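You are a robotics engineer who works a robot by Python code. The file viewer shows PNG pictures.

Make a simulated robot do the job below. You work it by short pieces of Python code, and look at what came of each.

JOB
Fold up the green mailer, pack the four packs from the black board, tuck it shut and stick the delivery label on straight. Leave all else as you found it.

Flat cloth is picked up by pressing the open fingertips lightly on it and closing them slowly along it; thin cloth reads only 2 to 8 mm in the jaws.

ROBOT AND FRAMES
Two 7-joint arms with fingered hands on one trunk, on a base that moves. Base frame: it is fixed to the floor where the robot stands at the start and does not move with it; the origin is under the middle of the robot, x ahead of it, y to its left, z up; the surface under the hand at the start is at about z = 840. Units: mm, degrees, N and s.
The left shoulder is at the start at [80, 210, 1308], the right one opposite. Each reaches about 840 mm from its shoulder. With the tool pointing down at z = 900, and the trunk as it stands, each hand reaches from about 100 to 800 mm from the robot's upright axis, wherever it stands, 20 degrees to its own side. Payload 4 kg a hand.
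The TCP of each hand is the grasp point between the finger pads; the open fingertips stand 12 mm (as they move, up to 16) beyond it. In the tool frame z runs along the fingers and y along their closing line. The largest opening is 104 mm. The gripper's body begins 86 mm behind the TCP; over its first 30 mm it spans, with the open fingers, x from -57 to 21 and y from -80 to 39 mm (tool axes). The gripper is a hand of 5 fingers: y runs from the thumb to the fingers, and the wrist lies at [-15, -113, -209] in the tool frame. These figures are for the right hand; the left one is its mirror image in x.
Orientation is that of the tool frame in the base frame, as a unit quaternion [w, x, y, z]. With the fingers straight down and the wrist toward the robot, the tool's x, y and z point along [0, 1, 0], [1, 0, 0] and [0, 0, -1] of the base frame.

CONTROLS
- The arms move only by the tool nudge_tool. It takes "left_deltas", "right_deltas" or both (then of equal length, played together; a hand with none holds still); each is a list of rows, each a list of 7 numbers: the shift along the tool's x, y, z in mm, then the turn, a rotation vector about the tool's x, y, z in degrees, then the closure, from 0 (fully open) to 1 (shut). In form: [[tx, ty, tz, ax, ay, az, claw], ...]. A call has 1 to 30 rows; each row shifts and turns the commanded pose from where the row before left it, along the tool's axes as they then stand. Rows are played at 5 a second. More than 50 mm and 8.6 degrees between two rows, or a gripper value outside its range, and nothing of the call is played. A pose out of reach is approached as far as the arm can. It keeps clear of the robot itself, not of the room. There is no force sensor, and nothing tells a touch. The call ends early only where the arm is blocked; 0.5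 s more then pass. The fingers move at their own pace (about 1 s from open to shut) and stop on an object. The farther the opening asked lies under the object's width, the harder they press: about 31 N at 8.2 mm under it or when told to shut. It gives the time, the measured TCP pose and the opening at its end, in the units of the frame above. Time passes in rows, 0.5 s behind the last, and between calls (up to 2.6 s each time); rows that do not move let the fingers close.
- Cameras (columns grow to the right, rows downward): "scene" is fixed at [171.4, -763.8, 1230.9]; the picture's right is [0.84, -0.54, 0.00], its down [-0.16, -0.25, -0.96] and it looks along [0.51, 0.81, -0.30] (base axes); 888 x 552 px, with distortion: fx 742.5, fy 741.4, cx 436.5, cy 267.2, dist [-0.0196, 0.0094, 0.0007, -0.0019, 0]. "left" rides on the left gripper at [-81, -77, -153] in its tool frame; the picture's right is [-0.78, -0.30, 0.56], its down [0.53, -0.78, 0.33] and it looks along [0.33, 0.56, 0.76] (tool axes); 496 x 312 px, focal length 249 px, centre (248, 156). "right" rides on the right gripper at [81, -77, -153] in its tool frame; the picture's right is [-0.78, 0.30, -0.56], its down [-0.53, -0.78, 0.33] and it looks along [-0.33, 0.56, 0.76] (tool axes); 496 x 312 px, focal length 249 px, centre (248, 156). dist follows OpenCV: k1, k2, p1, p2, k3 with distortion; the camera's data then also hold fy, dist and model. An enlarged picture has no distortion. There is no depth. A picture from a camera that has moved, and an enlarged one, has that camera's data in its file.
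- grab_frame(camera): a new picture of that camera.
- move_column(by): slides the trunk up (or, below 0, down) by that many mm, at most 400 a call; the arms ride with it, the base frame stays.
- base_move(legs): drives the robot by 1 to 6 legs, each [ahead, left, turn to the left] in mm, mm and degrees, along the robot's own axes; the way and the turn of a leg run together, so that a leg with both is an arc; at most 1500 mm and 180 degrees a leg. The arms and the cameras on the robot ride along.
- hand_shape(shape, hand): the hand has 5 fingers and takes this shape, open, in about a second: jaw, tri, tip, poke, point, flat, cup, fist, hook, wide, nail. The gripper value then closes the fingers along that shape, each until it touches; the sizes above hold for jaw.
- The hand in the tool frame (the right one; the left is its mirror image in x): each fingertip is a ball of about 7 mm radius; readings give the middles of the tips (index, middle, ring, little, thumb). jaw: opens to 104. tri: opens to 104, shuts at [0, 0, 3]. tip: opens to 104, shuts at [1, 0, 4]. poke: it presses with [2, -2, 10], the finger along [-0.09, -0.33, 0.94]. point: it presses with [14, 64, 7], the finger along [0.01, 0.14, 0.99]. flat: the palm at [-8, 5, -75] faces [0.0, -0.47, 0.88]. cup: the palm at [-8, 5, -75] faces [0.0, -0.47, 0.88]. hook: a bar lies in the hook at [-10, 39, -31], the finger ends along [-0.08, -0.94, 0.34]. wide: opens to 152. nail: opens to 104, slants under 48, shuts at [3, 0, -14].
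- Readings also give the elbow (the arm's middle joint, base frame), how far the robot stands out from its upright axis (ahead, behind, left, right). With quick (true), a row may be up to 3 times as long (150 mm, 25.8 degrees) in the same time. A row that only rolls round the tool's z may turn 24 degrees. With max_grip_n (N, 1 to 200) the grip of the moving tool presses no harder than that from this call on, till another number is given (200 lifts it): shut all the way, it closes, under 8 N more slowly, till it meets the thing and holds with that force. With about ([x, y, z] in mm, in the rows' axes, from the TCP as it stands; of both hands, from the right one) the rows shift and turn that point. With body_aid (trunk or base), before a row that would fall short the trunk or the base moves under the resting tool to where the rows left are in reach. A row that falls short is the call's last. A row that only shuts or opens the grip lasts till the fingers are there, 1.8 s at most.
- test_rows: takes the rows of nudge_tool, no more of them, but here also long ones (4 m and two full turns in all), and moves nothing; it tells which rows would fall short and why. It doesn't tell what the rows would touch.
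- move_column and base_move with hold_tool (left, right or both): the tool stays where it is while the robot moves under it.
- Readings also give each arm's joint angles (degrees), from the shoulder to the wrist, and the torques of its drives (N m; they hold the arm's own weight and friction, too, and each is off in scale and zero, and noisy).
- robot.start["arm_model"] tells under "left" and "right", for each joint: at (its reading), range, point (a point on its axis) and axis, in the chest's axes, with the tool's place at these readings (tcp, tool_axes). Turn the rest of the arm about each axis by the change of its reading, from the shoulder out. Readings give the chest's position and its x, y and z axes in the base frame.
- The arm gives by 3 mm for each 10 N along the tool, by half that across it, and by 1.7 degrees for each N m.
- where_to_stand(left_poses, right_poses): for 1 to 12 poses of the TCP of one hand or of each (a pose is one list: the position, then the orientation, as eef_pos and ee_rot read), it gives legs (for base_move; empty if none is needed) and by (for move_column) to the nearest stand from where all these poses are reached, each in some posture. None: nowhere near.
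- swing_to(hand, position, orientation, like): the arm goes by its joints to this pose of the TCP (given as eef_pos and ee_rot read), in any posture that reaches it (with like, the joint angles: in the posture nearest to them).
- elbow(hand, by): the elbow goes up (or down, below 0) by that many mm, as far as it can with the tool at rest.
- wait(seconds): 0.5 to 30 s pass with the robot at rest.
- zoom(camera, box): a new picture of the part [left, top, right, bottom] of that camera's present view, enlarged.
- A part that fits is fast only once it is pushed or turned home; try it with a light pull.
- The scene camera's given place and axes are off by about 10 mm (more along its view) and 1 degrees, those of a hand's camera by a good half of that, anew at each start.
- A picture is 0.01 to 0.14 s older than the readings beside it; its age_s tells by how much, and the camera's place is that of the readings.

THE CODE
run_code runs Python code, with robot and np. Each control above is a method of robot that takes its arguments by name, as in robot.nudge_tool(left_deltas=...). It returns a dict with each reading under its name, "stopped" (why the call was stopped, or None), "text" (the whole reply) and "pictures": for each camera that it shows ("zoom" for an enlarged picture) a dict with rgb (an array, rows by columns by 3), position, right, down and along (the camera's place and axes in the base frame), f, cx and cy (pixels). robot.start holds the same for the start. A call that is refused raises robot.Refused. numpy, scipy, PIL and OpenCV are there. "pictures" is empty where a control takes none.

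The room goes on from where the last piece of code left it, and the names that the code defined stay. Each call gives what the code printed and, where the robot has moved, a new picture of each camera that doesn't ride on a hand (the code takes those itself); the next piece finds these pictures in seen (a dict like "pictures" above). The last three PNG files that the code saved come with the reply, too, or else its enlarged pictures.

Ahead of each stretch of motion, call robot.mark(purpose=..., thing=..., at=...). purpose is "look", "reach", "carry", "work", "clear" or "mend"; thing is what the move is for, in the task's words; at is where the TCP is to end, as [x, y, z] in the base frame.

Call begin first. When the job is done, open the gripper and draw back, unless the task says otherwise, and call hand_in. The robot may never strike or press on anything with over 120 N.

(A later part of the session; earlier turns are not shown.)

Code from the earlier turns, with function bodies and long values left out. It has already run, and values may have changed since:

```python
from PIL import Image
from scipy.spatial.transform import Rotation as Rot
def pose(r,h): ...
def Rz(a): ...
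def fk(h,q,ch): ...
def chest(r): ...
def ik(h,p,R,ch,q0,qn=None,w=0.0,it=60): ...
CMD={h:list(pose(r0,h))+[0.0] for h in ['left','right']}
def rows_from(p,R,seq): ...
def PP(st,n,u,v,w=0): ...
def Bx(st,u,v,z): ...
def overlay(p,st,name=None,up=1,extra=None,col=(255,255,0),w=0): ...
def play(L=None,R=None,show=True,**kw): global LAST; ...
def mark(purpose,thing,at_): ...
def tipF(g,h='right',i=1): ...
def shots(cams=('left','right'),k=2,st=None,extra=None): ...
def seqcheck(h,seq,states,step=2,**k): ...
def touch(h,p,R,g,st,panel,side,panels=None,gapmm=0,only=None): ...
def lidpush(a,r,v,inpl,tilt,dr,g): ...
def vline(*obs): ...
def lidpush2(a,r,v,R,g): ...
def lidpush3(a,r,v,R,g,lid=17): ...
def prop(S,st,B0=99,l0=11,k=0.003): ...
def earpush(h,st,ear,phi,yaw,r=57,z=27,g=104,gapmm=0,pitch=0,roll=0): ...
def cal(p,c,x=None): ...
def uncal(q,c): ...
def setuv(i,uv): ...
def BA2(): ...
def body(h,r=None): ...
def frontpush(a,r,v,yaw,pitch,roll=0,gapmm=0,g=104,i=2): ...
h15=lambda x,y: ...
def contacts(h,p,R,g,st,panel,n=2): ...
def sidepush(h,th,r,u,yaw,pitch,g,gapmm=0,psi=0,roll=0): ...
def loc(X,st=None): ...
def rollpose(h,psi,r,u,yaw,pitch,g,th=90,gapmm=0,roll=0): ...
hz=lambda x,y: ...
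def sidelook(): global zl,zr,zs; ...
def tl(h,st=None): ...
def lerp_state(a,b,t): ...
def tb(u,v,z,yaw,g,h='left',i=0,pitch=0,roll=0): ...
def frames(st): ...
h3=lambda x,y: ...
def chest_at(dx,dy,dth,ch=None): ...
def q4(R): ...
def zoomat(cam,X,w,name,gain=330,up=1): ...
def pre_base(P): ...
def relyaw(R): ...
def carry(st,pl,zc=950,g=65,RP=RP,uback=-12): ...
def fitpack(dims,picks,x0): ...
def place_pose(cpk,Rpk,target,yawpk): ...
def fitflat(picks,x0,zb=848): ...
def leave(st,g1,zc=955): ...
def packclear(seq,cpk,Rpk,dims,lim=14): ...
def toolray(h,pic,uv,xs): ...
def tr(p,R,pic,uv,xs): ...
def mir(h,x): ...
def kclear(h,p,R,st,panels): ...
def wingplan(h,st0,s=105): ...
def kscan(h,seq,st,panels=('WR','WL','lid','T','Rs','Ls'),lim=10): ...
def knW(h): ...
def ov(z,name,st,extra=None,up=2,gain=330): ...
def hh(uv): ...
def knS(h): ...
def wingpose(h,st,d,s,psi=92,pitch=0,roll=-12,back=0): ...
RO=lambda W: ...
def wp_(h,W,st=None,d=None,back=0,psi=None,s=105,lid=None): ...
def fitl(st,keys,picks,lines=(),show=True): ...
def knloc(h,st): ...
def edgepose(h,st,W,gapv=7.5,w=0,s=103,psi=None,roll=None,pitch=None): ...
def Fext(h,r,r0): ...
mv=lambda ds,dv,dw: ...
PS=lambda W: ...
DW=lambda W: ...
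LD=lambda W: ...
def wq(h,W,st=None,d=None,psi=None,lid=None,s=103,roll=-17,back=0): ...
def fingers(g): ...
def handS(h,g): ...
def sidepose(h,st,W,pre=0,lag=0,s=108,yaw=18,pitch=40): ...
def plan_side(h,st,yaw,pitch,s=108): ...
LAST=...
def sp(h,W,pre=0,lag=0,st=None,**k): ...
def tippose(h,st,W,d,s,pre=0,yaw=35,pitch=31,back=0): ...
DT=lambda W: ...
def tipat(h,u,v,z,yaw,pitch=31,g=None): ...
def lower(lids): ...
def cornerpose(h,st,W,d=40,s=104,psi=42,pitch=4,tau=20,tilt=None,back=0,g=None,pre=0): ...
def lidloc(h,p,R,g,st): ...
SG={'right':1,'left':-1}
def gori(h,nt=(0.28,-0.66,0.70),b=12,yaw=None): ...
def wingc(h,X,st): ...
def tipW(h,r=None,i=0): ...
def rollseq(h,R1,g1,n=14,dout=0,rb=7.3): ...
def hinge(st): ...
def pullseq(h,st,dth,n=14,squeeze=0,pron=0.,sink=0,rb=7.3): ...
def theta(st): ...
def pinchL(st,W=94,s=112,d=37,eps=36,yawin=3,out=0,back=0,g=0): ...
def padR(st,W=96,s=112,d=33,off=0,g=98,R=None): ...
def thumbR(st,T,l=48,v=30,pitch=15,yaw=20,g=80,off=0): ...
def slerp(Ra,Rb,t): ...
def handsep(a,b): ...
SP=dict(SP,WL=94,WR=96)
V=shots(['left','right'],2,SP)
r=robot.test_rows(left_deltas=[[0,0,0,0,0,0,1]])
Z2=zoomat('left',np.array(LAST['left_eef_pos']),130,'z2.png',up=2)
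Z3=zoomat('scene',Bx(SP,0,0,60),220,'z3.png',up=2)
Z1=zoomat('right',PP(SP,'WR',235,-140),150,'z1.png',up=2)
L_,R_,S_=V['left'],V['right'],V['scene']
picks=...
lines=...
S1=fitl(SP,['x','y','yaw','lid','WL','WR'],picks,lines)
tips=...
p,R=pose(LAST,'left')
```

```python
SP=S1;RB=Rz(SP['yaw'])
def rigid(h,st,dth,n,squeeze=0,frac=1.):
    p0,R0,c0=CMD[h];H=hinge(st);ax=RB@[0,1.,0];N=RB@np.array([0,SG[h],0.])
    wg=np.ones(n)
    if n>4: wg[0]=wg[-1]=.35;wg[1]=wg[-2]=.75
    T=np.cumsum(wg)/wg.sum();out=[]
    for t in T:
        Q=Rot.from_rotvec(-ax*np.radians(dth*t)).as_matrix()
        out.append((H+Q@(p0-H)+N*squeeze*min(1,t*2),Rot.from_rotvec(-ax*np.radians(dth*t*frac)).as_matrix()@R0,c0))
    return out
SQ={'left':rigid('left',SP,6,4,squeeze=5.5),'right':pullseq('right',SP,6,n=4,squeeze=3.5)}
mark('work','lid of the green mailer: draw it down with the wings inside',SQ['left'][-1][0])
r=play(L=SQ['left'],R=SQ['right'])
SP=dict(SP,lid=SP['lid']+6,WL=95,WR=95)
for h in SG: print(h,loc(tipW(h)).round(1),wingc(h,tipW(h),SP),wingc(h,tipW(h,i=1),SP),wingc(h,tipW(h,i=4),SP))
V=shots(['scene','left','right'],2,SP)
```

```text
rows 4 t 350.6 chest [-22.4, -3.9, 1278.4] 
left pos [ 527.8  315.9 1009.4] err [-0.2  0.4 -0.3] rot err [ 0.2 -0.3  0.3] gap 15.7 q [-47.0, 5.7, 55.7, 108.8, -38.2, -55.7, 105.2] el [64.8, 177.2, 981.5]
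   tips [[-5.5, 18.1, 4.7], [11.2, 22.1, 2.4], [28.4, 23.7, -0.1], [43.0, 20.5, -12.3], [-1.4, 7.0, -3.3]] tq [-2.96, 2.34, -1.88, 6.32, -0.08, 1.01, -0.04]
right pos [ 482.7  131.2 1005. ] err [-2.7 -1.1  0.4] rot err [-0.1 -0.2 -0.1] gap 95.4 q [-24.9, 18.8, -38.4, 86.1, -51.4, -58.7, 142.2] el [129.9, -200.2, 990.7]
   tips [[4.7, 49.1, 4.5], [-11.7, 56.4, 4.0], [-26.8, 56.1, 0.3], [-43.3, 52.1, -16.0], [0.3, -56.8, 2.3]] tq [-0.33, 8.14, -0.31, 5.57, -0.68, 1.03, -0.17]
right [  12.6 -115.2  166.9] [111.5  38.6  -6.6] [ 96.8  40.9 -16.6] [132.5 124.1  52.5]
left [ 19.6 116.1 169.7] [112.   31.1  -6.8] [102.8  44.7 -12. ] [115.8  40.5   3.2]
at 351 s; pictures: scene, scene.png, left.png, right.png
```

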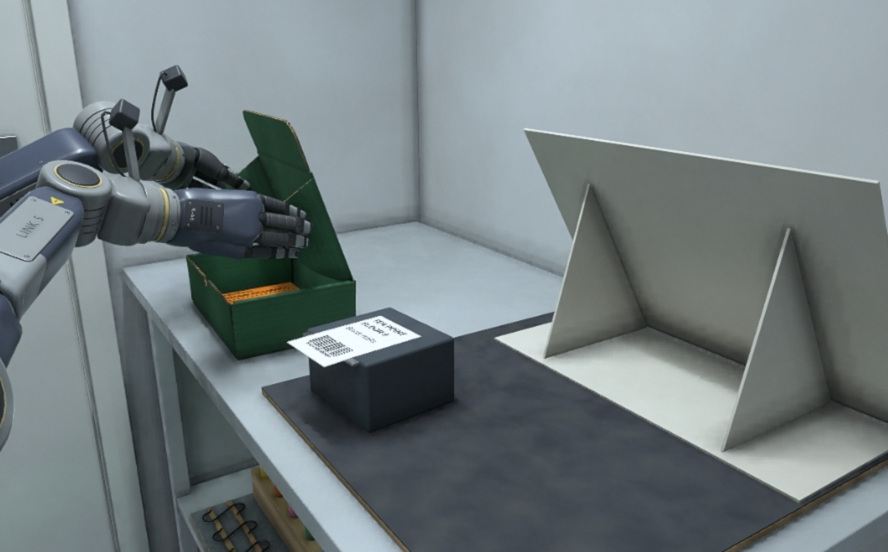

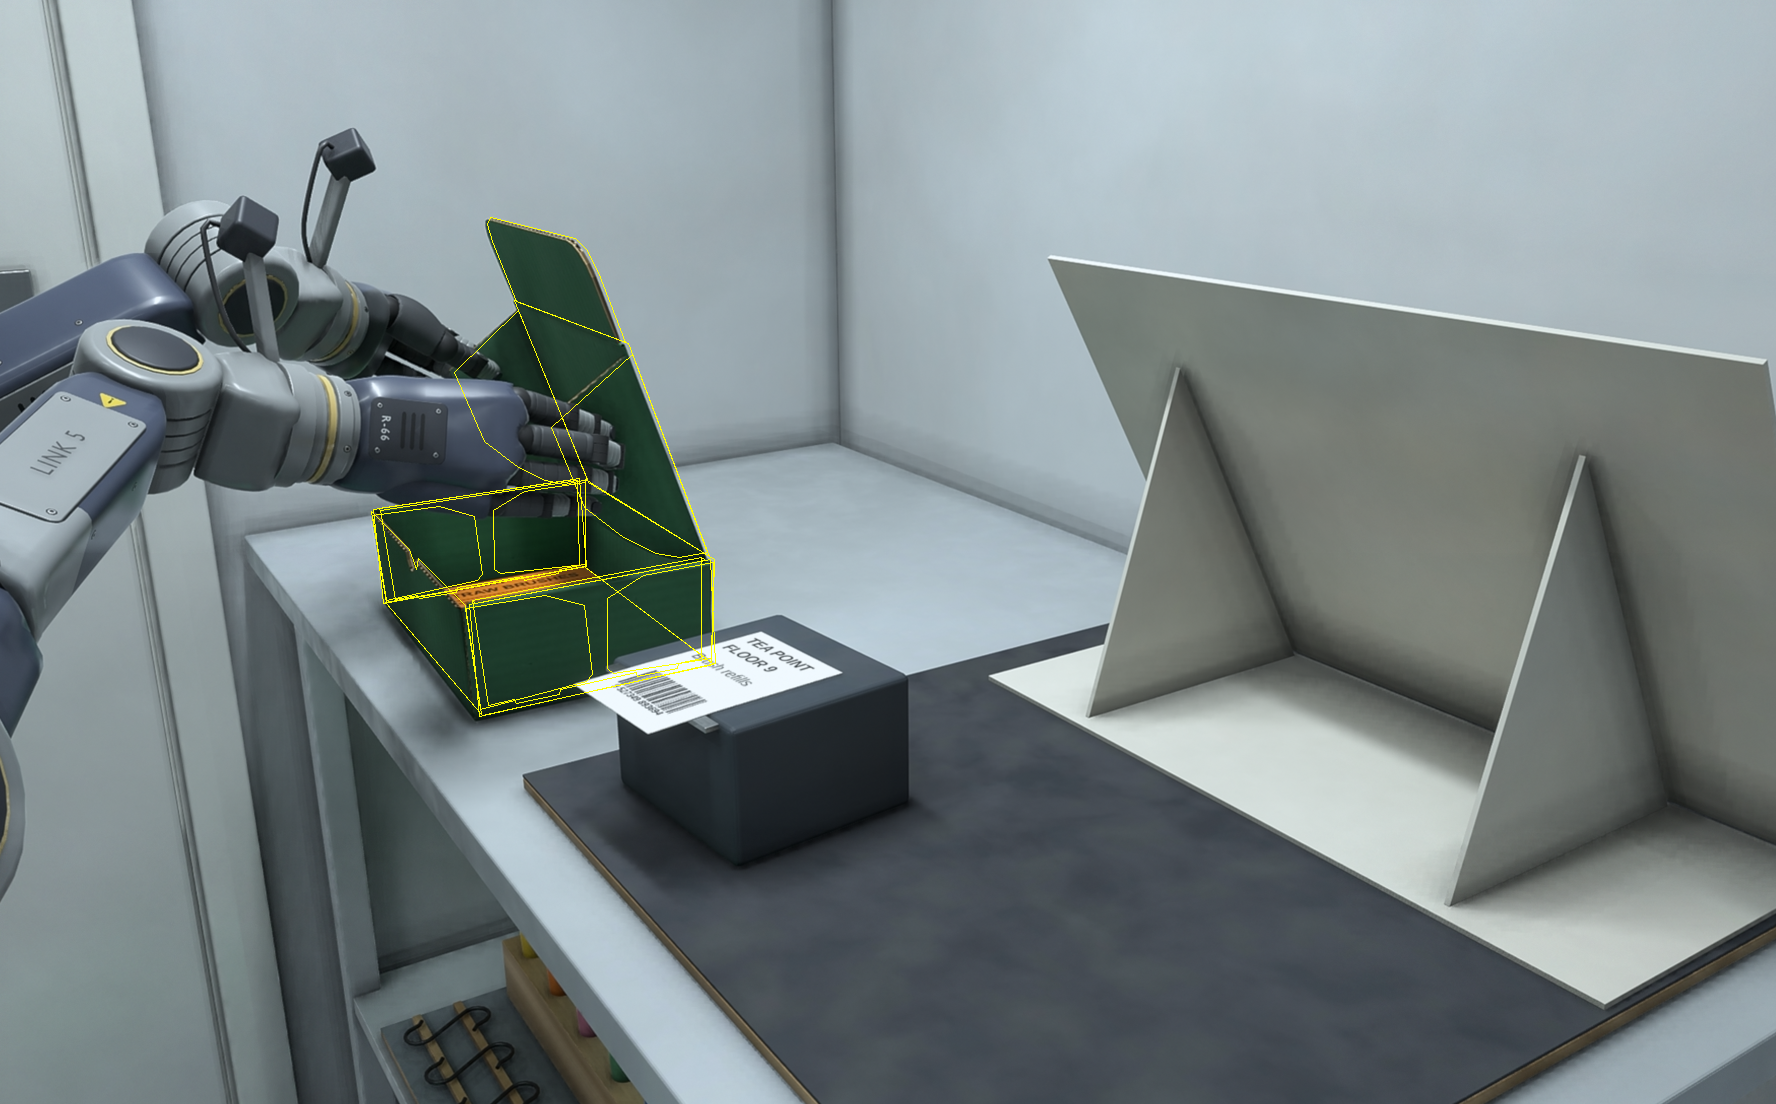

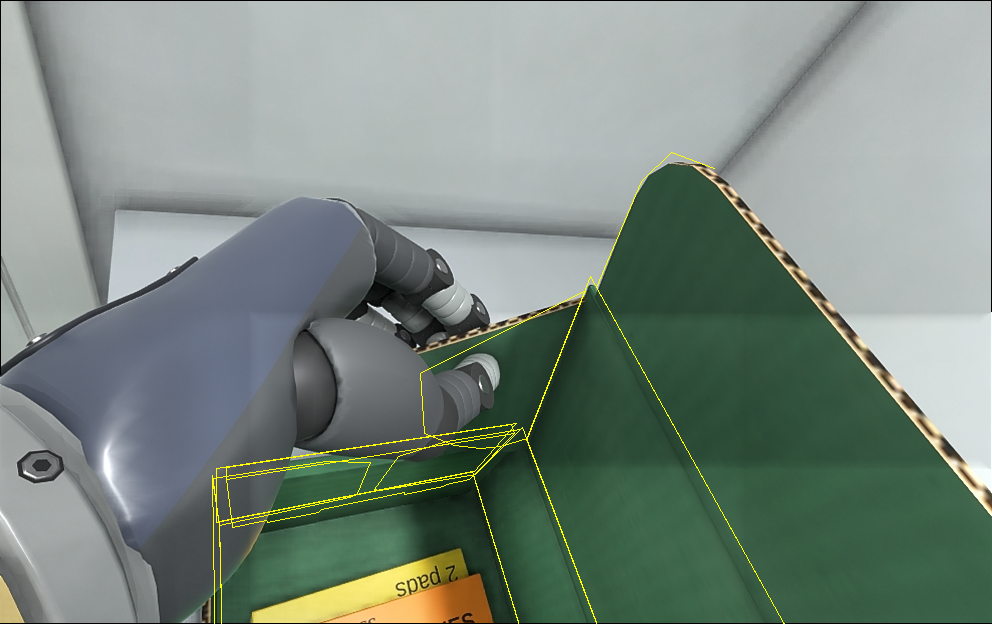

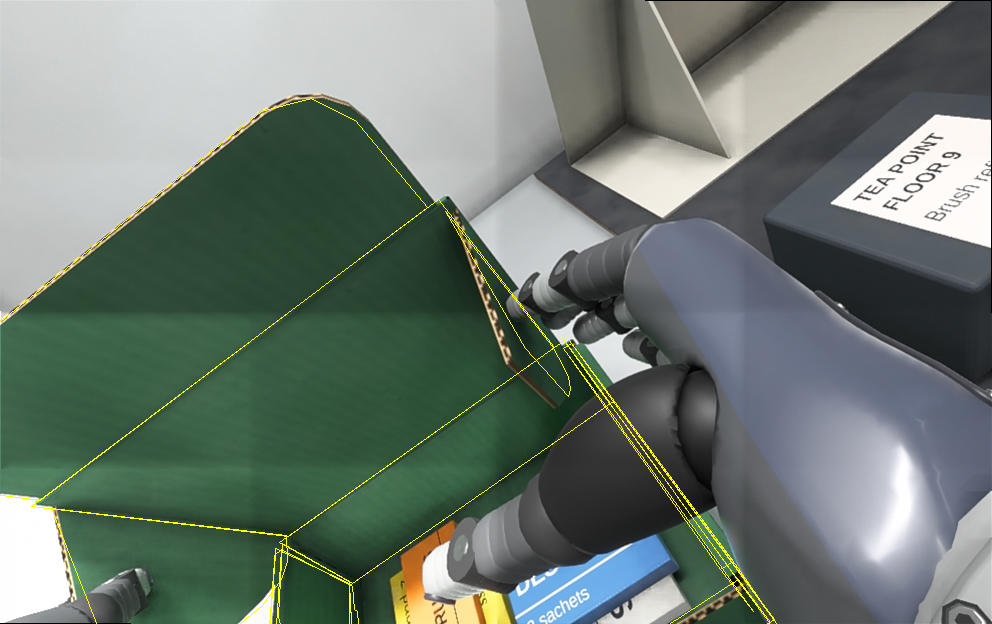

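```python
L_,R_,S_=V['left'],V['right'],V['scene']
Z3=zoomat('scene',Bx(SP,0,0,60),220,'z3.png',up=2)
picks=[('lid',(307,112.5),L_,(591,284)),('WL',(299.5,112),L_,(584,298)),
('lid',(307,112.5),R_,(39,501)),('WL',(299.5,112),R_,(57,510)),('WR',(299.5,-112),R_,(453,209)),('WR',(277.5,-176,0),R_,(508,362)),('WR',(220,-176,0),R_,(555,406)),('lid',(307,-112.5),R_,(447,197)),('lid',(307,-112.5),S_,(626,343)),('F',(-79,-120.5,-1.5),S_,(479,715))]
lines=[('WL',(299.5,112,0),(277.5,176,0),L_,(420,349)),('WL',(299.5,112,0),(277.5,176,0),L_,(500,324)),('WL',(299.5,112,0),(277.5,176,0),R_,(73,595))]
S1=fitl(SP,['x','y','yaw','lid','WL','WR'],picks,lines)
overlay(Z3,S1,'z3.png',up=2)
```

```text
{'x': 512.46, 'y': 214.93, 'yaw': -1.69, 'lid': 22.16, 'WL': 82.88, 'WR': 105.04} res [0.8 2.2 4.3 3.7 1.2 0.7 0.9 0.5 1.9 1.5] [-0.4  0.   0.4]
at 351 s; pictures: z3.png
```

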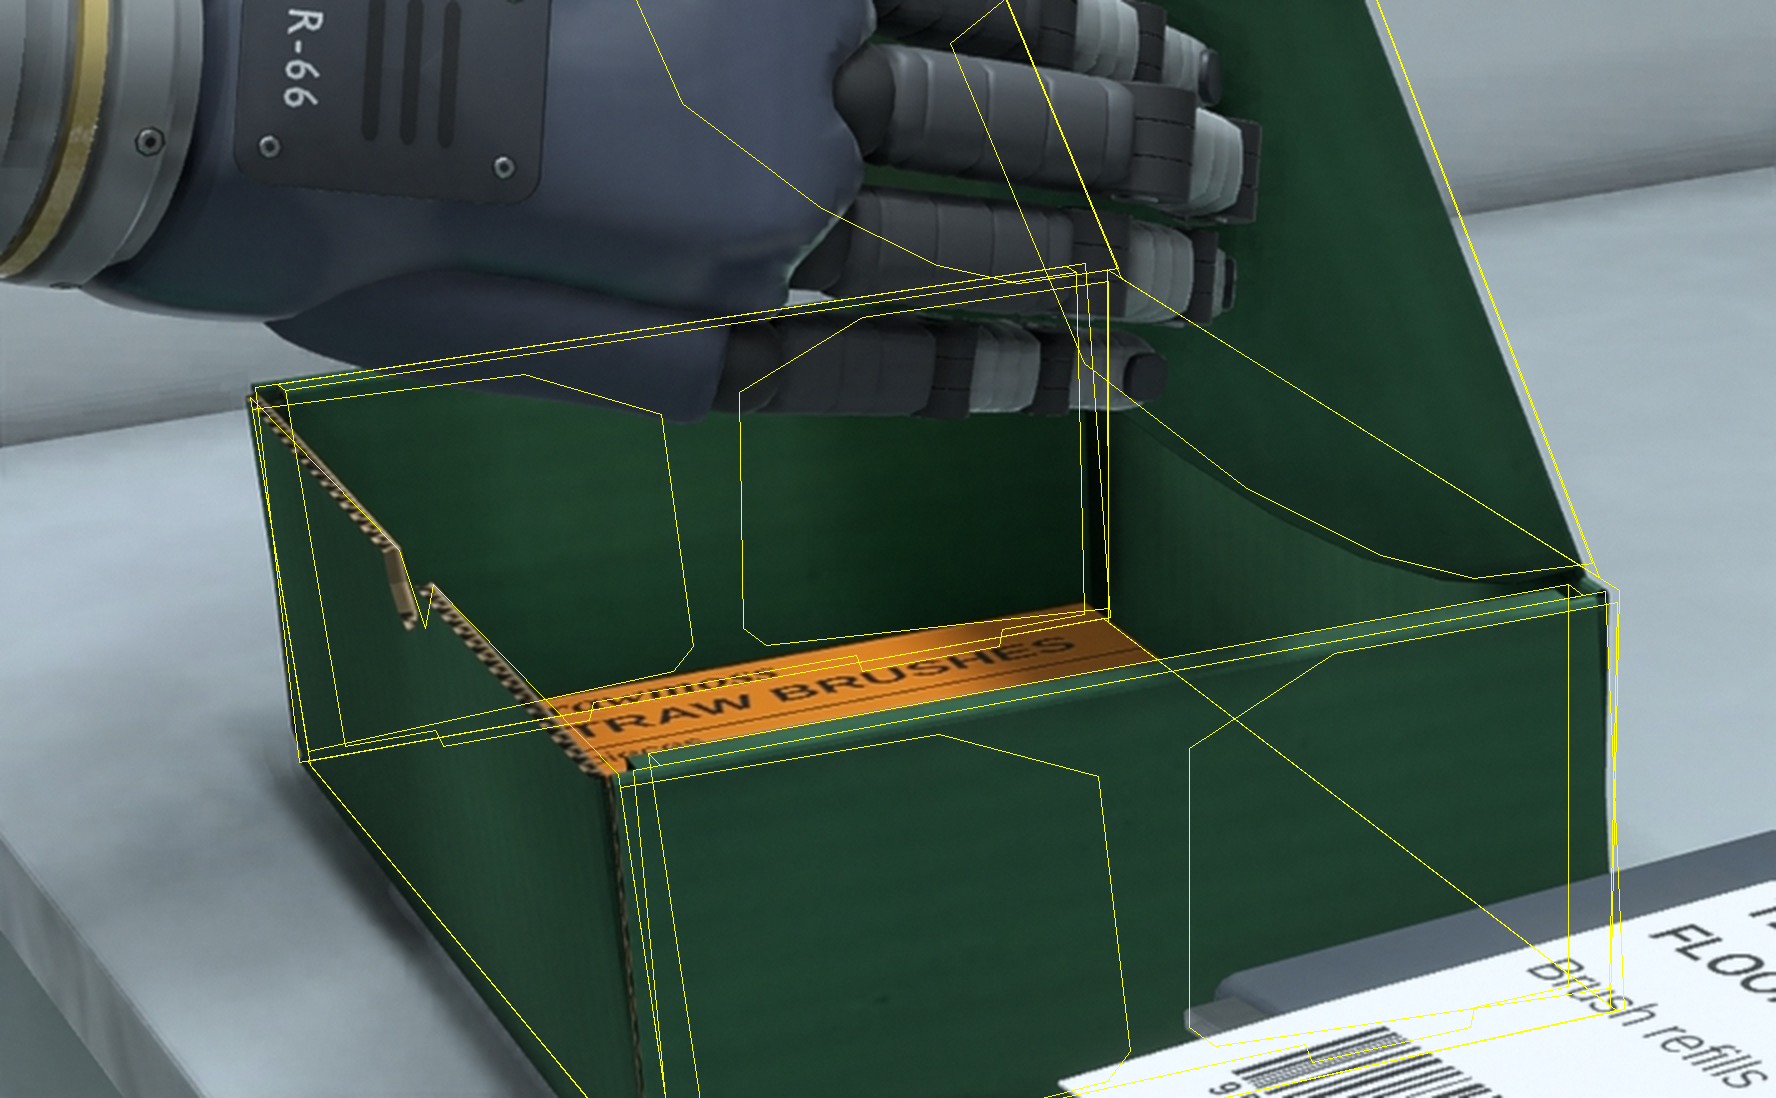

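```python
SP=dict(S1,x=511.8,y=215.5);RB=Rz(SP['yaw'])
def carry(h,panel,st0,st1):
    "pose of a hand that holds the panel rigidly"
    A0,t0=frames(st0)[panel];A1,t1=frames(st1)[panel];Q=A1@A0.T;p,R,c=CMD[h];return t1+Q@(p-t0),Q@R,c
Ls=[carry('left','WL',SP,dict(SP,WL=SP['WL']+11*t)) for t in (.2,.5,.8,1)]
p0,R0,c0=CMD['right'];C=p0+R0@tipF(98,'right',0);N=RB@[0,1.,0]
Rs=[]
for t in (.2,.5,.8,1):
    w=np.array([0,0,np.radians(9*t)]);R=Rot.from_rotvec(w).as_matrix()@R0;Rs.append((C-N*2*t-np.cross(w,N*7.3)-R@tipF(98,'right',0),R,c0))
print([handsep(a,b) for a,b in zip(Ls,Rs)])
sv={h:list(CMD[h]) for h in SG};CMD['left']=list(Ls[-1]);CMD['right']=list(Rs[-1])
L2=rigid('left',SP,25,10);R2=pullseq('right',SP,25,n=10);CMD.update(sv)
print([handsep(a,b) for a,b in zip(L2,R2)][::3])
oL=seqcheck('left',Ls+L2,[dict(SP,WL=94)]*4+[dict(SP,WL=94,lid=SP['lid']+25*(i+1)/10) for i in range(10)],step=4,w=.0001)
oR=seqcheck('right',Rs+R2,[dict(SP,WR=98)]*4+[dict(SP,WR=98,lid=SP['lid']+25*(i+1)/10) for i in range(10)],step=4,w=.0001)
r=robot.test_rows(left_deltas=rows_from(*CMD['left'][:2],Ls+L2),right_deltas=rows_from(*CMD['right'][:2],Rs+R2));print(r['text'][:400])
```

```text
['wrist-cam 52', 'wrist-cam 49', 'wrist-cam 48', 'wrist-cam 47']
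['wrist-cam 48', 'wrist-th_tip 51', 'wrist-th_tip 43', 'wrist-th_tip 39']
0        [-46   8  55 108 -41 -57 106]  el [ 73 168 980] wr [ 340  209 1111] ['WL:idx -7'] 
4        [-48  13  54 105 -51 -63 117]  el [ 86 150 983] wr [ 355  182 1114] ['WL:idx -7'] 
8        [-54  -4  50 104 -55 -58 145]  el [ 34 221 980] wr [ 321  183 1062] ['WL:idx -7'] 
12       [ 14  -9 -13  99 -76 -44 170]  el [ -3 193 986] wr [ 297  184 1005] ['WL:mid -7'] 
13       [ 69 -20 -53  98 -90 -27 170]  el [   5  104 1000] wr [295 184 999] ['F:lit 10', 'Ls:lit 10', 'Li:lit 10', 'WL:idx -7'] 
0        [-24  18 -38  87 -50 -56 140]  el [ 124 -201  989] wr [ 268   51 1066] ['WR:idx_tip -0'] 
4        [-17  14 -37  91 -43 -45 129]  el [ 103 -215  984] wr [ 275   17 1065] ['WR:idx_tip 1'] 
8        [-18  11 -38  91 -47 -44 132]  el [  86 -219  981] wr [ 258   18 1050] ['WR:idx_tip 1'] 
12       [-19   8 -38  90 -52 -43 137]  el [  72 -223  979] wr [ 244   18 1033] ['WR:idx_tip 2'] 
13       [-19   7 -38  90 -53 -43 137]  el [  71 -223  979] wr [ 242   18 1031] ['WR:idx_tip 1'] 
every row is in reach
left fingertips at the last pose, as now bent (base frame): [[499.0, 328.0, 975.0], [496.0, 328.0, 959.0], [492.0, 327.0, 942.0], [478.0, 322.0, 929.0], [493.0, 316.0, 973.0]]
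right fingertips at the last pose, as now bent (base frame): [[490.0, 102.0, 972.0], [493.0, 93.0, 958.0], [488.0, 85.0, 944.0], [473.0, 70.0, 935.0], [399.0, 156.0, 967.0]]
at 351 s; pictures: scene
```

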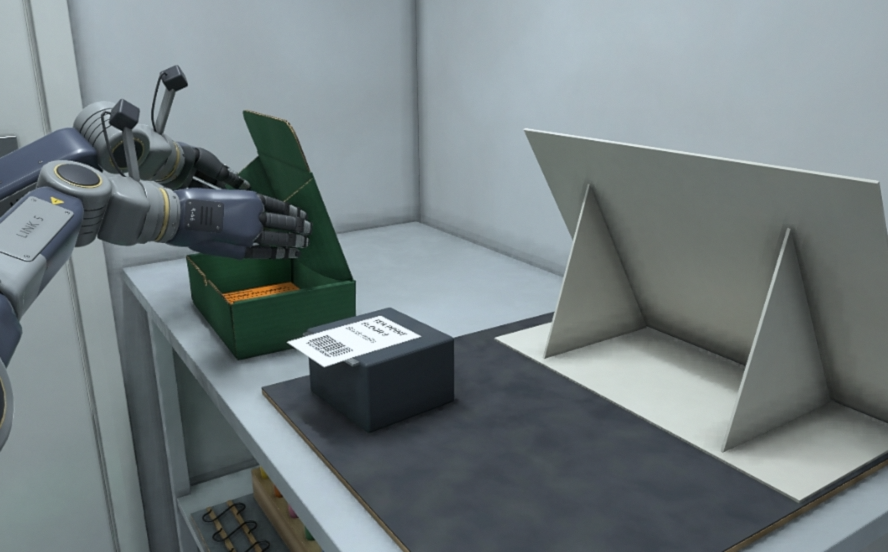

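```python
mark('work','left lid wing of the green mailer: turn it in',Ls[-1][0])
r=play(L=Ls,R=Rs)
SP=dict(SP,WL=94,WR=101)
for h in SG: print(h,loc(tipW(h)).round(1),wingc(h,tipW(h),SP),wingc(h,tipW(h,i=1),SP),wingc(h,tipW(h,i=4),SP))
V=shots(['scene','left','right'],2,SP)
```

```text
rows 4 t 352.0 chest [-21.8, -4.2, 1278.4] 
left pos [ 530.4  308.7 1010.4] err [-0.2  0.2 -0.2] rot err [ 0.2 -0.   0.2] gap 13.3 q [-48.9, 13.4, 54.3, 104.9, -51.7, -63.7, 115.8] el [88.8, 140.4, 986.5]
   tips [[-9.8, 16.3, 4.9], [10.9, 20.8, 1.8], [27.7, 23.2, -0.6], [43.4, 20.6, -12.5], [-2.6, 6.5, -1.7]] tq [-2.52, 4.42, -2.36, 6.64, -0.43, 1.16, -0.05]
right pos [ 481.3  121.2 1004. ] err [-0.5 -1.6 -0.6] rot err [-0.2  0.1 -0.1] gap 95.5 q [-17.0, 13.3, -37.7, 91.7, -43.0, -45.2, 128.8] el [100.1, -216.7, 985.4]
   tips [[6.2, 49.4, 5.4], [-11.7, 56.4, 4.0], [-26.8, 56.1, 0.3], [-43.3, 52.1, -16.0], [0.3, -56.8, 2.3]] tq [-0.38, 7.2, -0.52, 6.13, -0.46, 1.12, -0.18]
right [  18.2 -114.7  166.8] [109.8  32.2  -9. ] [ 93.9  33.3 -19.9] [133.7 130.5  24. ]
left [ 22.5 111.7 173.2] [114.6  27.2  -1.6] [103.5  45.4  -3.8] [115.3  35.9   9.2]
at 352 s; pictures: scene, scene.png, left.png, right.png
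```

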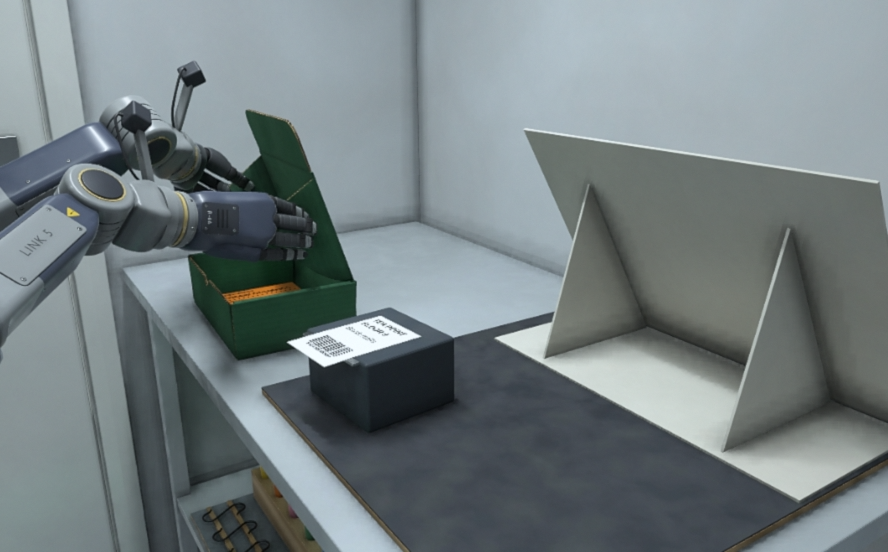

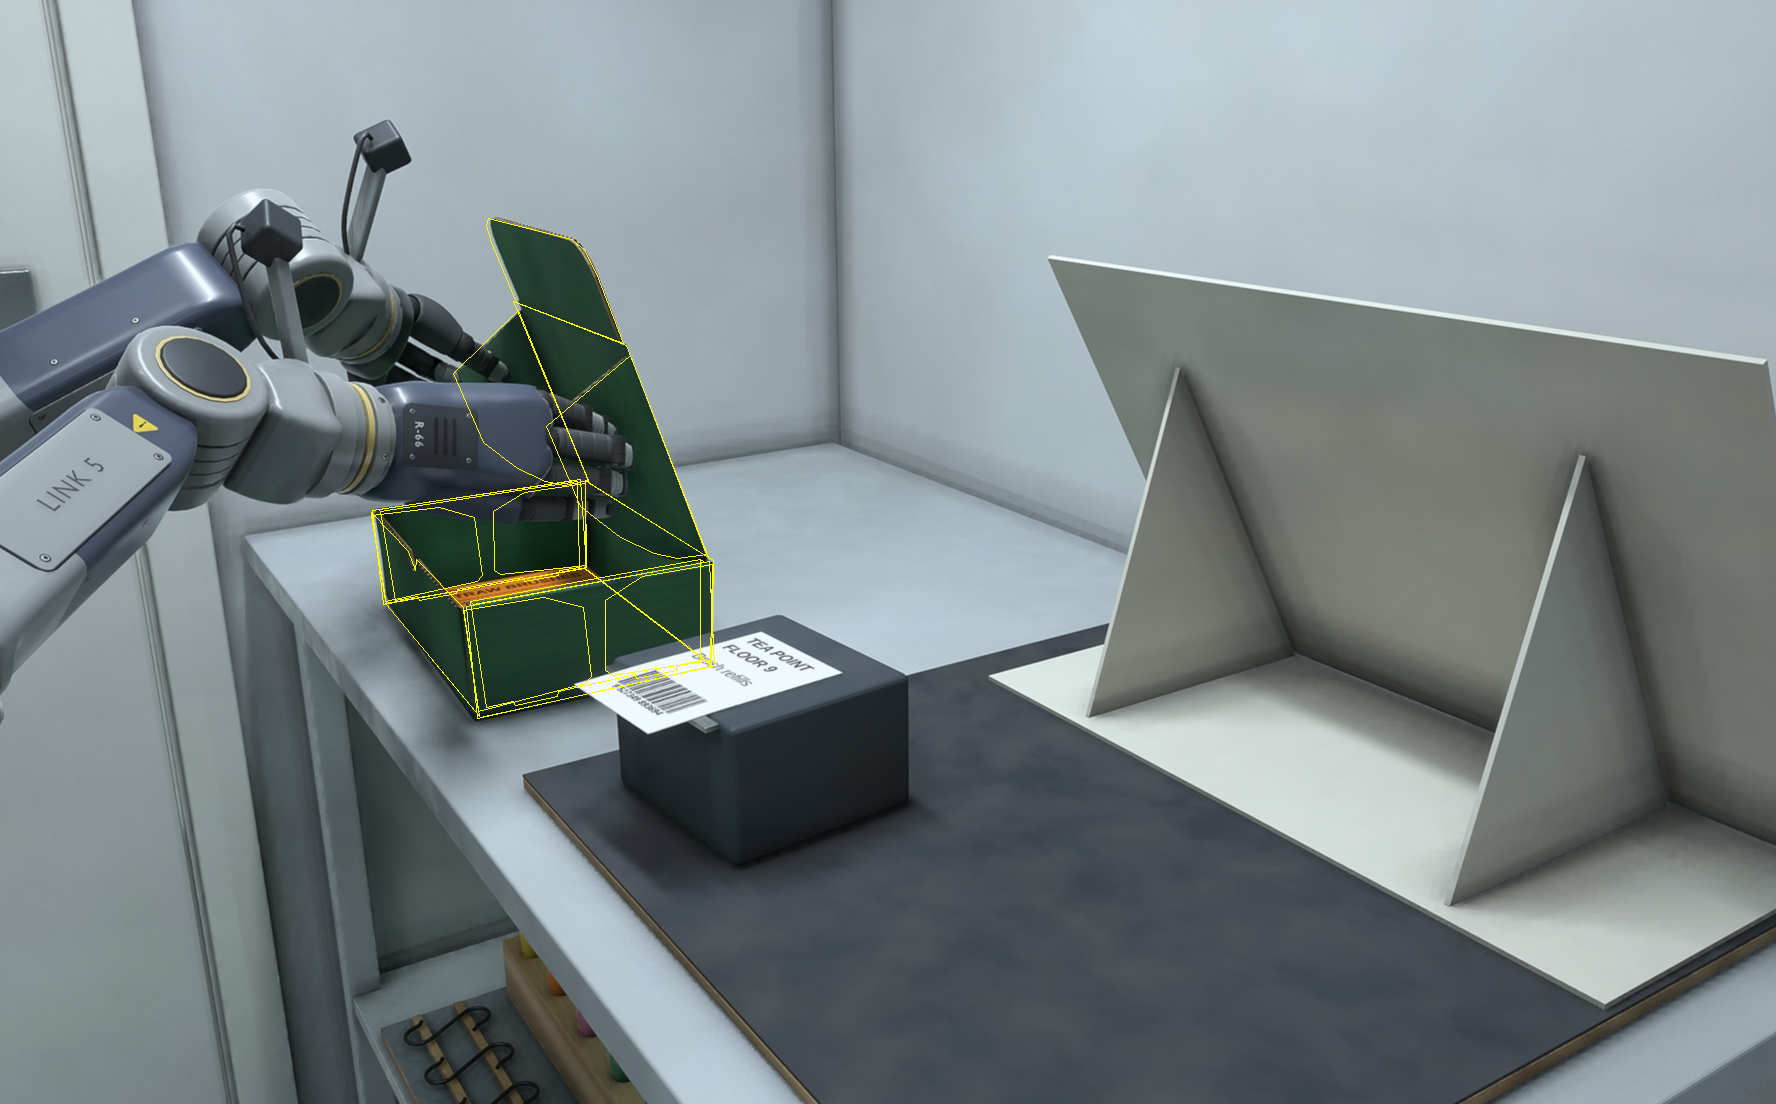

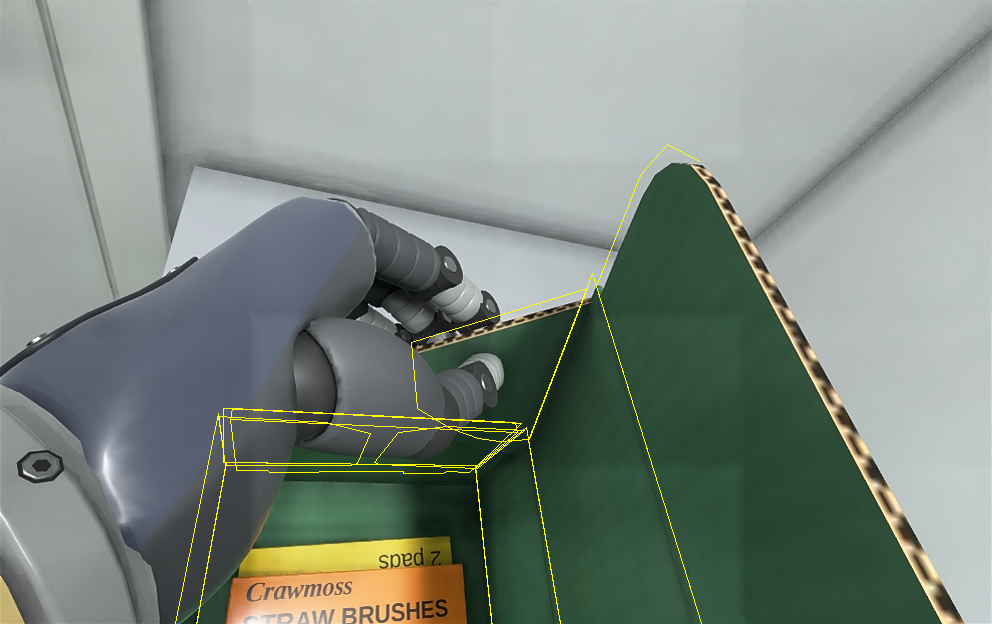

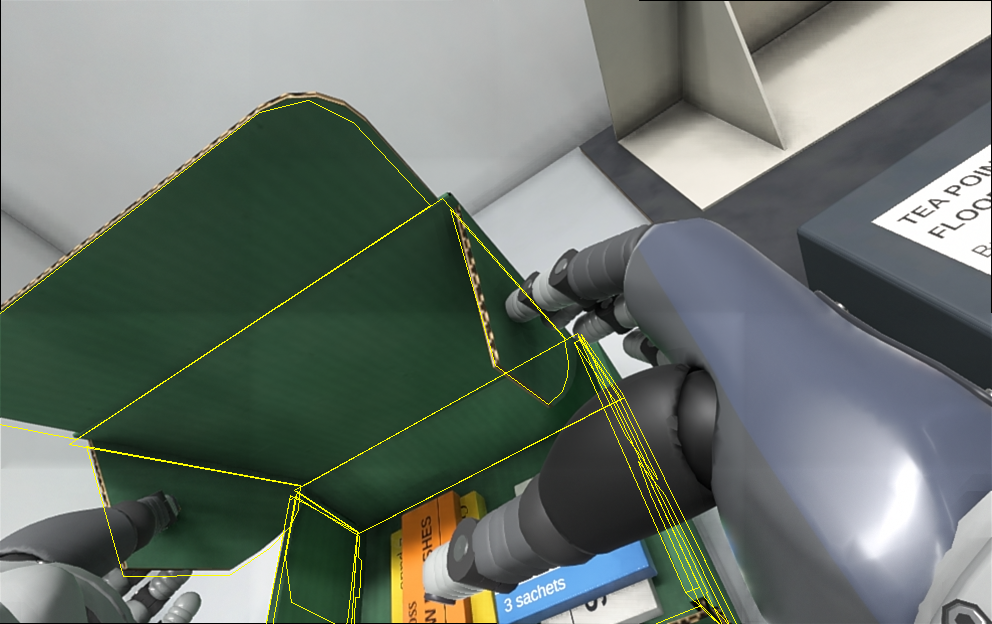

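```python
SP=dict(SP,WL=93,WR=104,y=213.5,x=512.3);RB=Rz(SP['yaw'])
def nullscan(h,p,R,q0,ch=None,steps=(-8,8),n=12):
    ch=ch or chest(LAST);out=[]
    q1,ep,er,pts=ik(h,p,R,ch,q0,it=120);out.append((0,q1,pts,ep))
    for sgn in (-1,1):
        q=q1.copy();prev=None
        for k in range(n):
            pp,RR_,pts,ax=fk(h,q,ch);J=np.r_[np.cross(ax,pp-pts).T/300,ax.T];v=np.linalg.svd(J)[2][-1]
            if prev is None: v=v*sgn*np.sign(v[2])
            elif v@prev<0: v=-v
            prev=v;q2,ep,er,pts=ik(h,p,R,ch,q+v*14,it=30)
            if ep>1 or np.abs(q2-q).max()<1:break
            q=q2;out.append((sgn*(k+1),q.copy(),pts,ep))
    for k,q,pts,ep in sorted(out,key=lambda x:x[0]): print(k,q.round(0).astype(int),'el',pts[3].round(0).astype(int),'wr',pts[5].round(0).astype(int),round(ep,1))
L2=rigid('left',SP,25,10)
nullscan('left',L2[-1][0],L2[-1][1],[-30,-10,30,100,-75,-45,165])
print();nullscan('left',CMD['left'][0],CMD['left'][1],LAST['left_joint angles'])
```

```text
0 [ 69 -20 -53  98 -90 -26 170] el [   6  103 1001] wr [295 184 999] 0.2

-12 [ 56  20 -69 105 -36 -82 135] el [107 290 994] wr [ 359  182 1118] 0.0
-11 [ 50  16 -60 105 -39 -79 131] el [102 266 987] wr [ 359  182 1118] 0.0
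-10 [ 42  13 -49 105 -41 -77 129] el [ 99 248 983] wr [ 359  182 1118] 0.0
-9 [ 33  11 -39 105 -42 -76 127] el [ 97 234 981] wr [ 359  182 1118] 0.0
-8 [ 24  10 -28 105 -44 -74 125] el [ 95 224 980] wr [ 359  182 1118] 0.0
-7 [ 15  10 -18 105 -44 -73 124] el [ 94 214 980] wr [ 359  182 1118] 0.0
-6 [  6   9  -8 105 -45 -72 123] el [ 93 206 979] wr [ 359  182 1118] 0.0
-5 [ -3   9   3 105 -46 -71 122] el [ 93 198 979] wr [ 359  182 1118] 0.0
-4 [-13   9  13 105 -47 -70 121] el [ 92 189 979] wr [ 359  182 1118] 0.0
-3 [-22  10  23 105 -48 -69 120] el [ 92 180 980] wr [ 359  182 1118] 0.0
-2 [-31  11  34 105 -49 -67 118] el [ 92 170 981] wr [ 359  182 1118] 0.0
-1 [-40  12  44 105 -50 -66 117] el [ 92 158 982] wr [ 359  182 1118] 0.0
0 [-48  14  54 105 -51 -63 115] el [ 92 142 985] wr [ 359  182 1118] 0.0
1 [-56  18  65 105 -53 -60 112] el [ 94 121 990] wr [ 359  182 1118] 0.0
2 [-61  23  74 105 -55 -56 108] el [  97   93 1000] wr [ 359  182 1118] 0.0
3 [-64  30  82 105 -58 -50 103] el [ 104   59 1017] wr [ 359  182 1118] 0.0
4 [-65  38  89 105 -60 -43  98] el [ 115   25 1040] wr [ 359  182 1118] 0.0
5 [-65  46  95 105 -61 -36  91] el [ 129   -6 1070] wr [ 359  182 1118] 0.0
6 [-63  54 100 105 -61 -29  84] el [ 146  -29 1103] wr [ 359  182 1118] 0.0
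7 [-61  61 105 105 -60 -23  76] el [ 163  -45 1136] wr [ 359  182 1118] 0.0
8 [-60  67 109 105 -56 -18  66] el [ 178  -53 1165] wr [ 359  182 1118] 0.0
9 [-58  71 112 105 -49 -14  56] el [ 190  -56 1187] wr [ 359  182 1118] 0.0
10 [-56  74 114 105 -41 -12  46] el [ 198  -57 1203] wr [ 359  182 1118] 0.0
11 [-55  76 116 105 -33 -10  35] el [ 205  -57 1215] wr [ 359  182 1118] 0.0
12 [-54  78 117 105 -24  -9  25] el [ 210  -56 1224] wr [ 359  182 1118] 0.0
at 352 s; pictures: none, as the robot has not moved
```

```python
SQ={'left':rigid('left',SP,13,6,frac=.85),'right':pullseq('right',SP,13,n=6,squeeze=-3)}
mark('work','lid of the green mailer: draw it down with the wings inside',SQ['left'][-1][0])
r=play(L=SQ['left'],R=SQ['right'])
SP=dict(SP,lid=SP['lid']+13,WR=99)
for h in SG: print(h,loc(tipW(h)).round(1),wingc(h,tipW(h),SP),wingc(h,tipW(h,i=1),SP),wingc(h,tipW(h,i=4),SP))
V=shots(['scene','left','right'],2,SP)
```

```text
rows 6 t 353.7 chest [-22.5, -5.0, 1278.1] 
left pos [509.8 306.5 994.1] err [-0.9 -2.6  1.4] rot err [ 0.4 -0.5  0.3] gap 13.0 q [-55.9, -4.3, 51.3, 105.2, -54.6, -60.1, 144.3] el [32.3, 222.0, 979.1]
   tips [[-0.7, 17.7, 2.8], [11.4, 20.4, 0.7], [27.2, 21.8, -0.2], [42.9, 18.9, -12.2], [2.1, 6.5, -2.1]] tq [-2.12, 0.41, -0.82, 5.33, 0.03, 0.13, -0.2]
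right pos [460.7 119.1 986.7] err [-1.2 -1.3 -1.7] rot err [-0.1  0.3 -0.2] gap 95.0 q [-17.4, 9.2, -38.0, 92.2, -47.7, -43.9, 132.2] el [78.5, -220.6, 980.2]
   tips [[6.2, 49.4, 5.4], [-11.7, 56.4, 4.0], [-26.8, 56.1, 0.3], [-43.0, 53.8, -17.4], [0.3, -56.8, 2.3]] tq [0.16, 7.57, -0.19, 6.93, -0.95, 1.27, -0.12]
right [  -2.9 -115.5  149.3] [110.5  33.9  -8.9] [ 95.7  38.8 -20.2] [154.3 123.2  28.8]
left [ -4.8 110.7 150.4] [112.3  36.   -0.6] [106.3  46.9  -1.8] [114.7  39.8  11.1]
at 354 s; pictures: scene, scene.png, left.png, right.png
```

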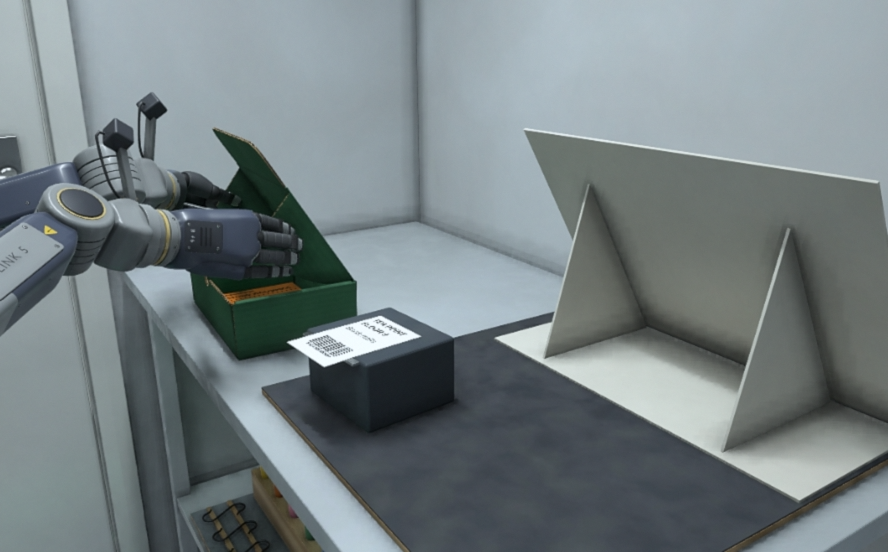

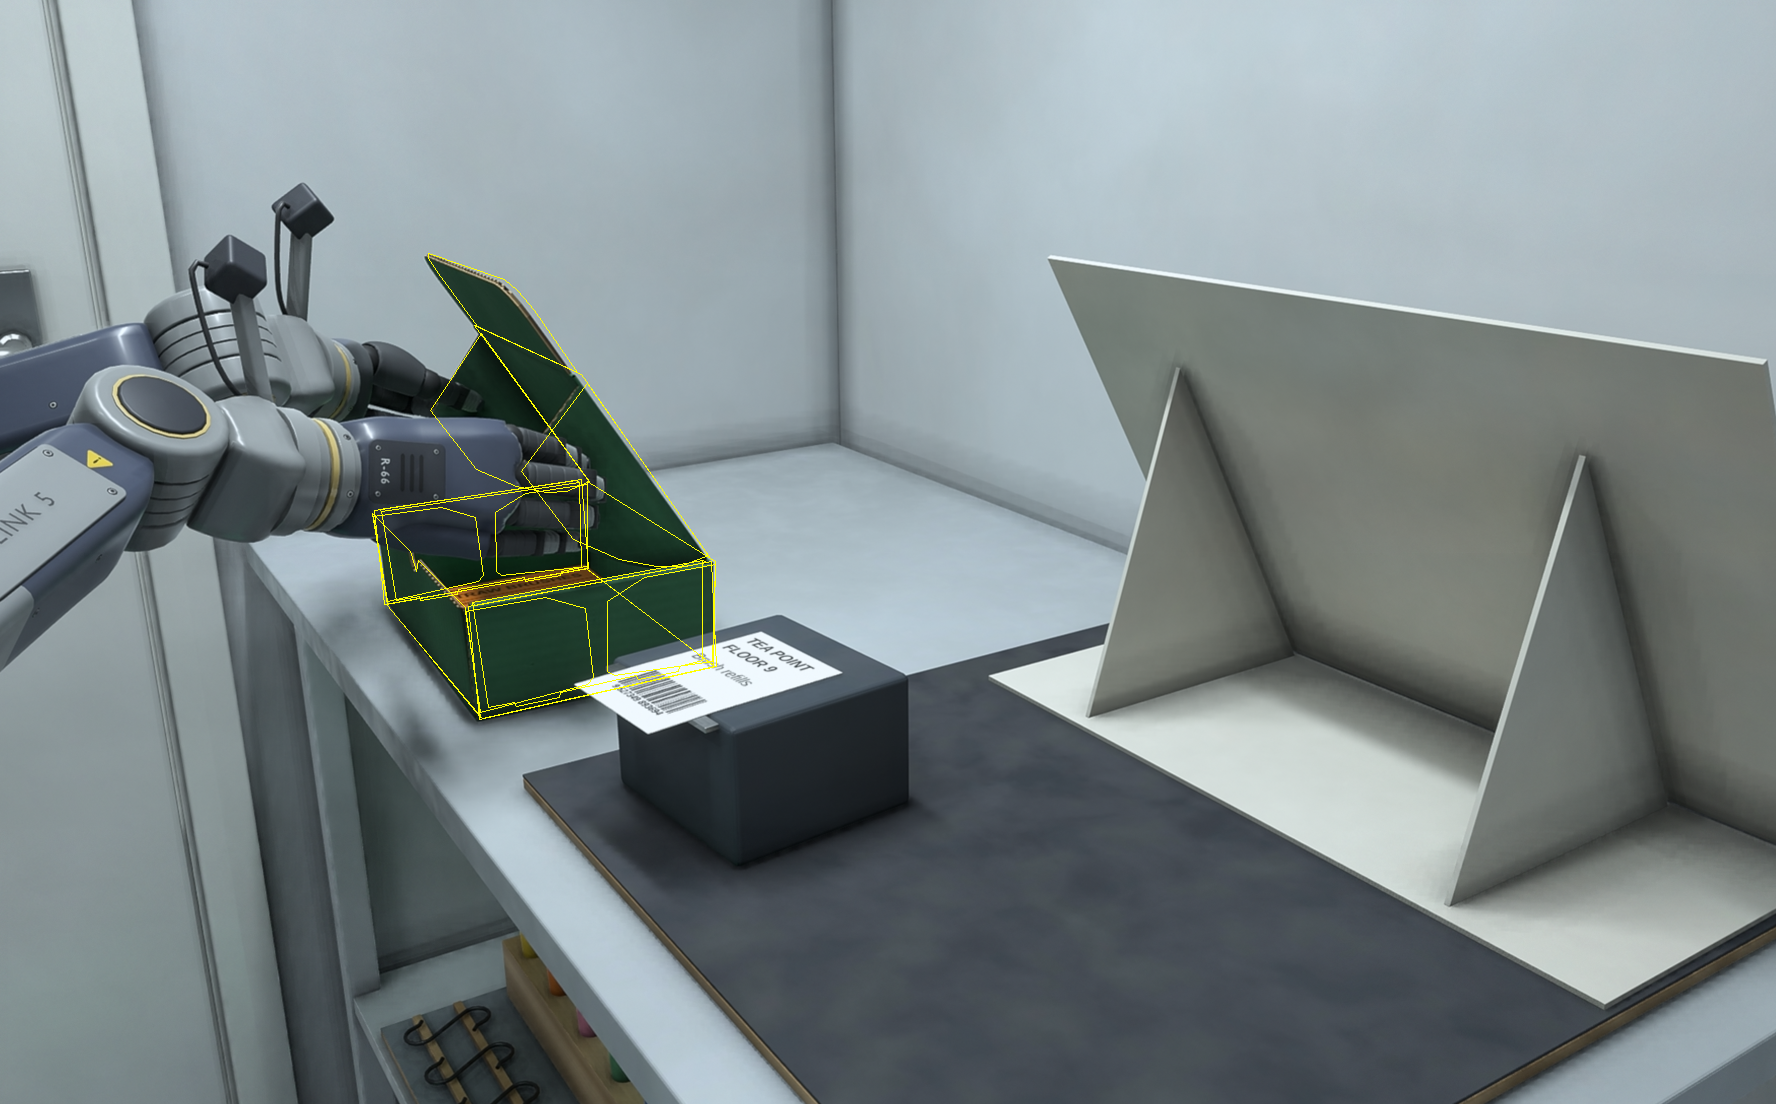

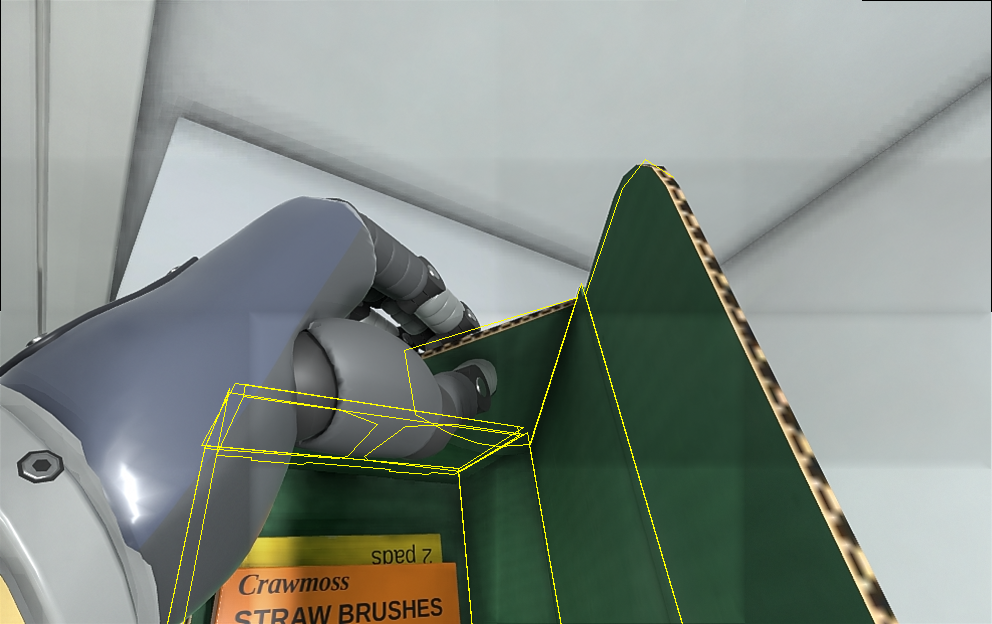

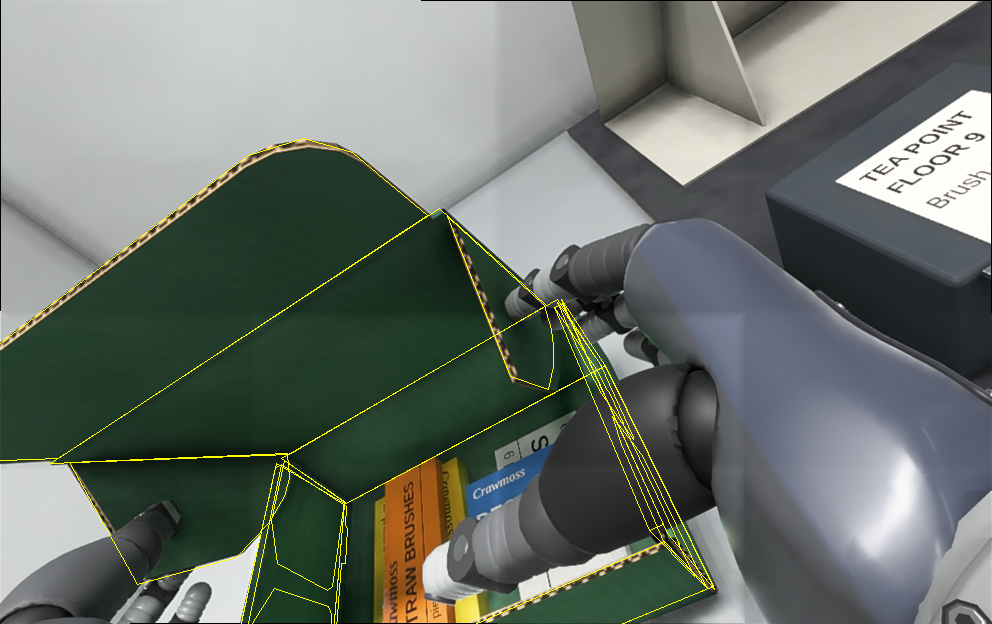

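```python
SP=dict(SP,lid=35.8)
SQ={'left':rigid('left',SP,12,6,frac=.7),'right':pullseq('right',SP,12,n=6,squeeze=-2)}
r=robot.test_rows(left_deltas=rows_from(*CMD['left'][:2],SQ['left']),right_deltas=rows_from(*CMD['right'][:2],SQ['right']));print(r['text'][:30])
assert r['text'].startswith('every')
mark('work','lid of the green mailer: draw it down with the wings inside',SQ['left'][-1][0])
r=play(L=SQ['left'],R=SQ['right'])
SP=dict(SP,lid=SP['lid']+12,WR=96)
for h in SG: print(h,loc(tipW(h)).round(1),wingc(h,tipW(h),SP),wingc(h,tipW(h,i=1),SP),wingc(h,tipW(h,i=4),SP))
V=shots(['scene','left','right'],2,SP)
```

```text
every row is in reach
left fin
rows 6 t 355.4 chest [-22.5, -4.9, 1278.0] 
left pos [497.2 308.3 973.4] err [ 0.9 -1.2  0.8] rot err [ 0.  -0.1  0. ] gap 11.5 q [-58.5, -14.1, 46.0, 101.5, -62.0, -59.2, 167.9] el [12.8, 269.6, 995.4]
   tips [[-7.8, 17.7, 3.2], [10.9, 20.3, 1.8], [28.7, 21.8, -0.2], [42.9, 18.9, -12.2], [-2.9, 7.6, -1.2]] tq [-1.6, -1.26, 0.31, 6.23, -0.63, 0.22, 0.0]
right pos [445.3 116.8 969.6] err [-1.9 -2.  -0.2] rot err [-0.1  0.1 -0.2] gap 95.2 q [-17.7, 5.9, -38.2, 91.6, -52.9, -42.0, 136.2] el [62.6, -226.6, 979.9]
   tips [[5.6, 47.6, 6.3], [-11.7, 56.4, 4.0], [-26.8, 56.1, 0.3], [-43.0, 53.8, -17.4], [0.3, -56.8, 2.3]] tq [0.28, 6.1, -0.38, 6.66, -0.71, 0.84, -0.18]
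right [ -19.4 -116.8  131.4] [113.9  33.5  -8.3] [100.8  40.4 -21. ] [174.4 107.6  33.9]
left [-15.2 113.2 136.4] [114.7  27.6  -2.7] [105.3  44.   -3.1] [115.7  32.8   8.2]
at 356 s; pictures: scene, scene.png, left.png, right.png
```

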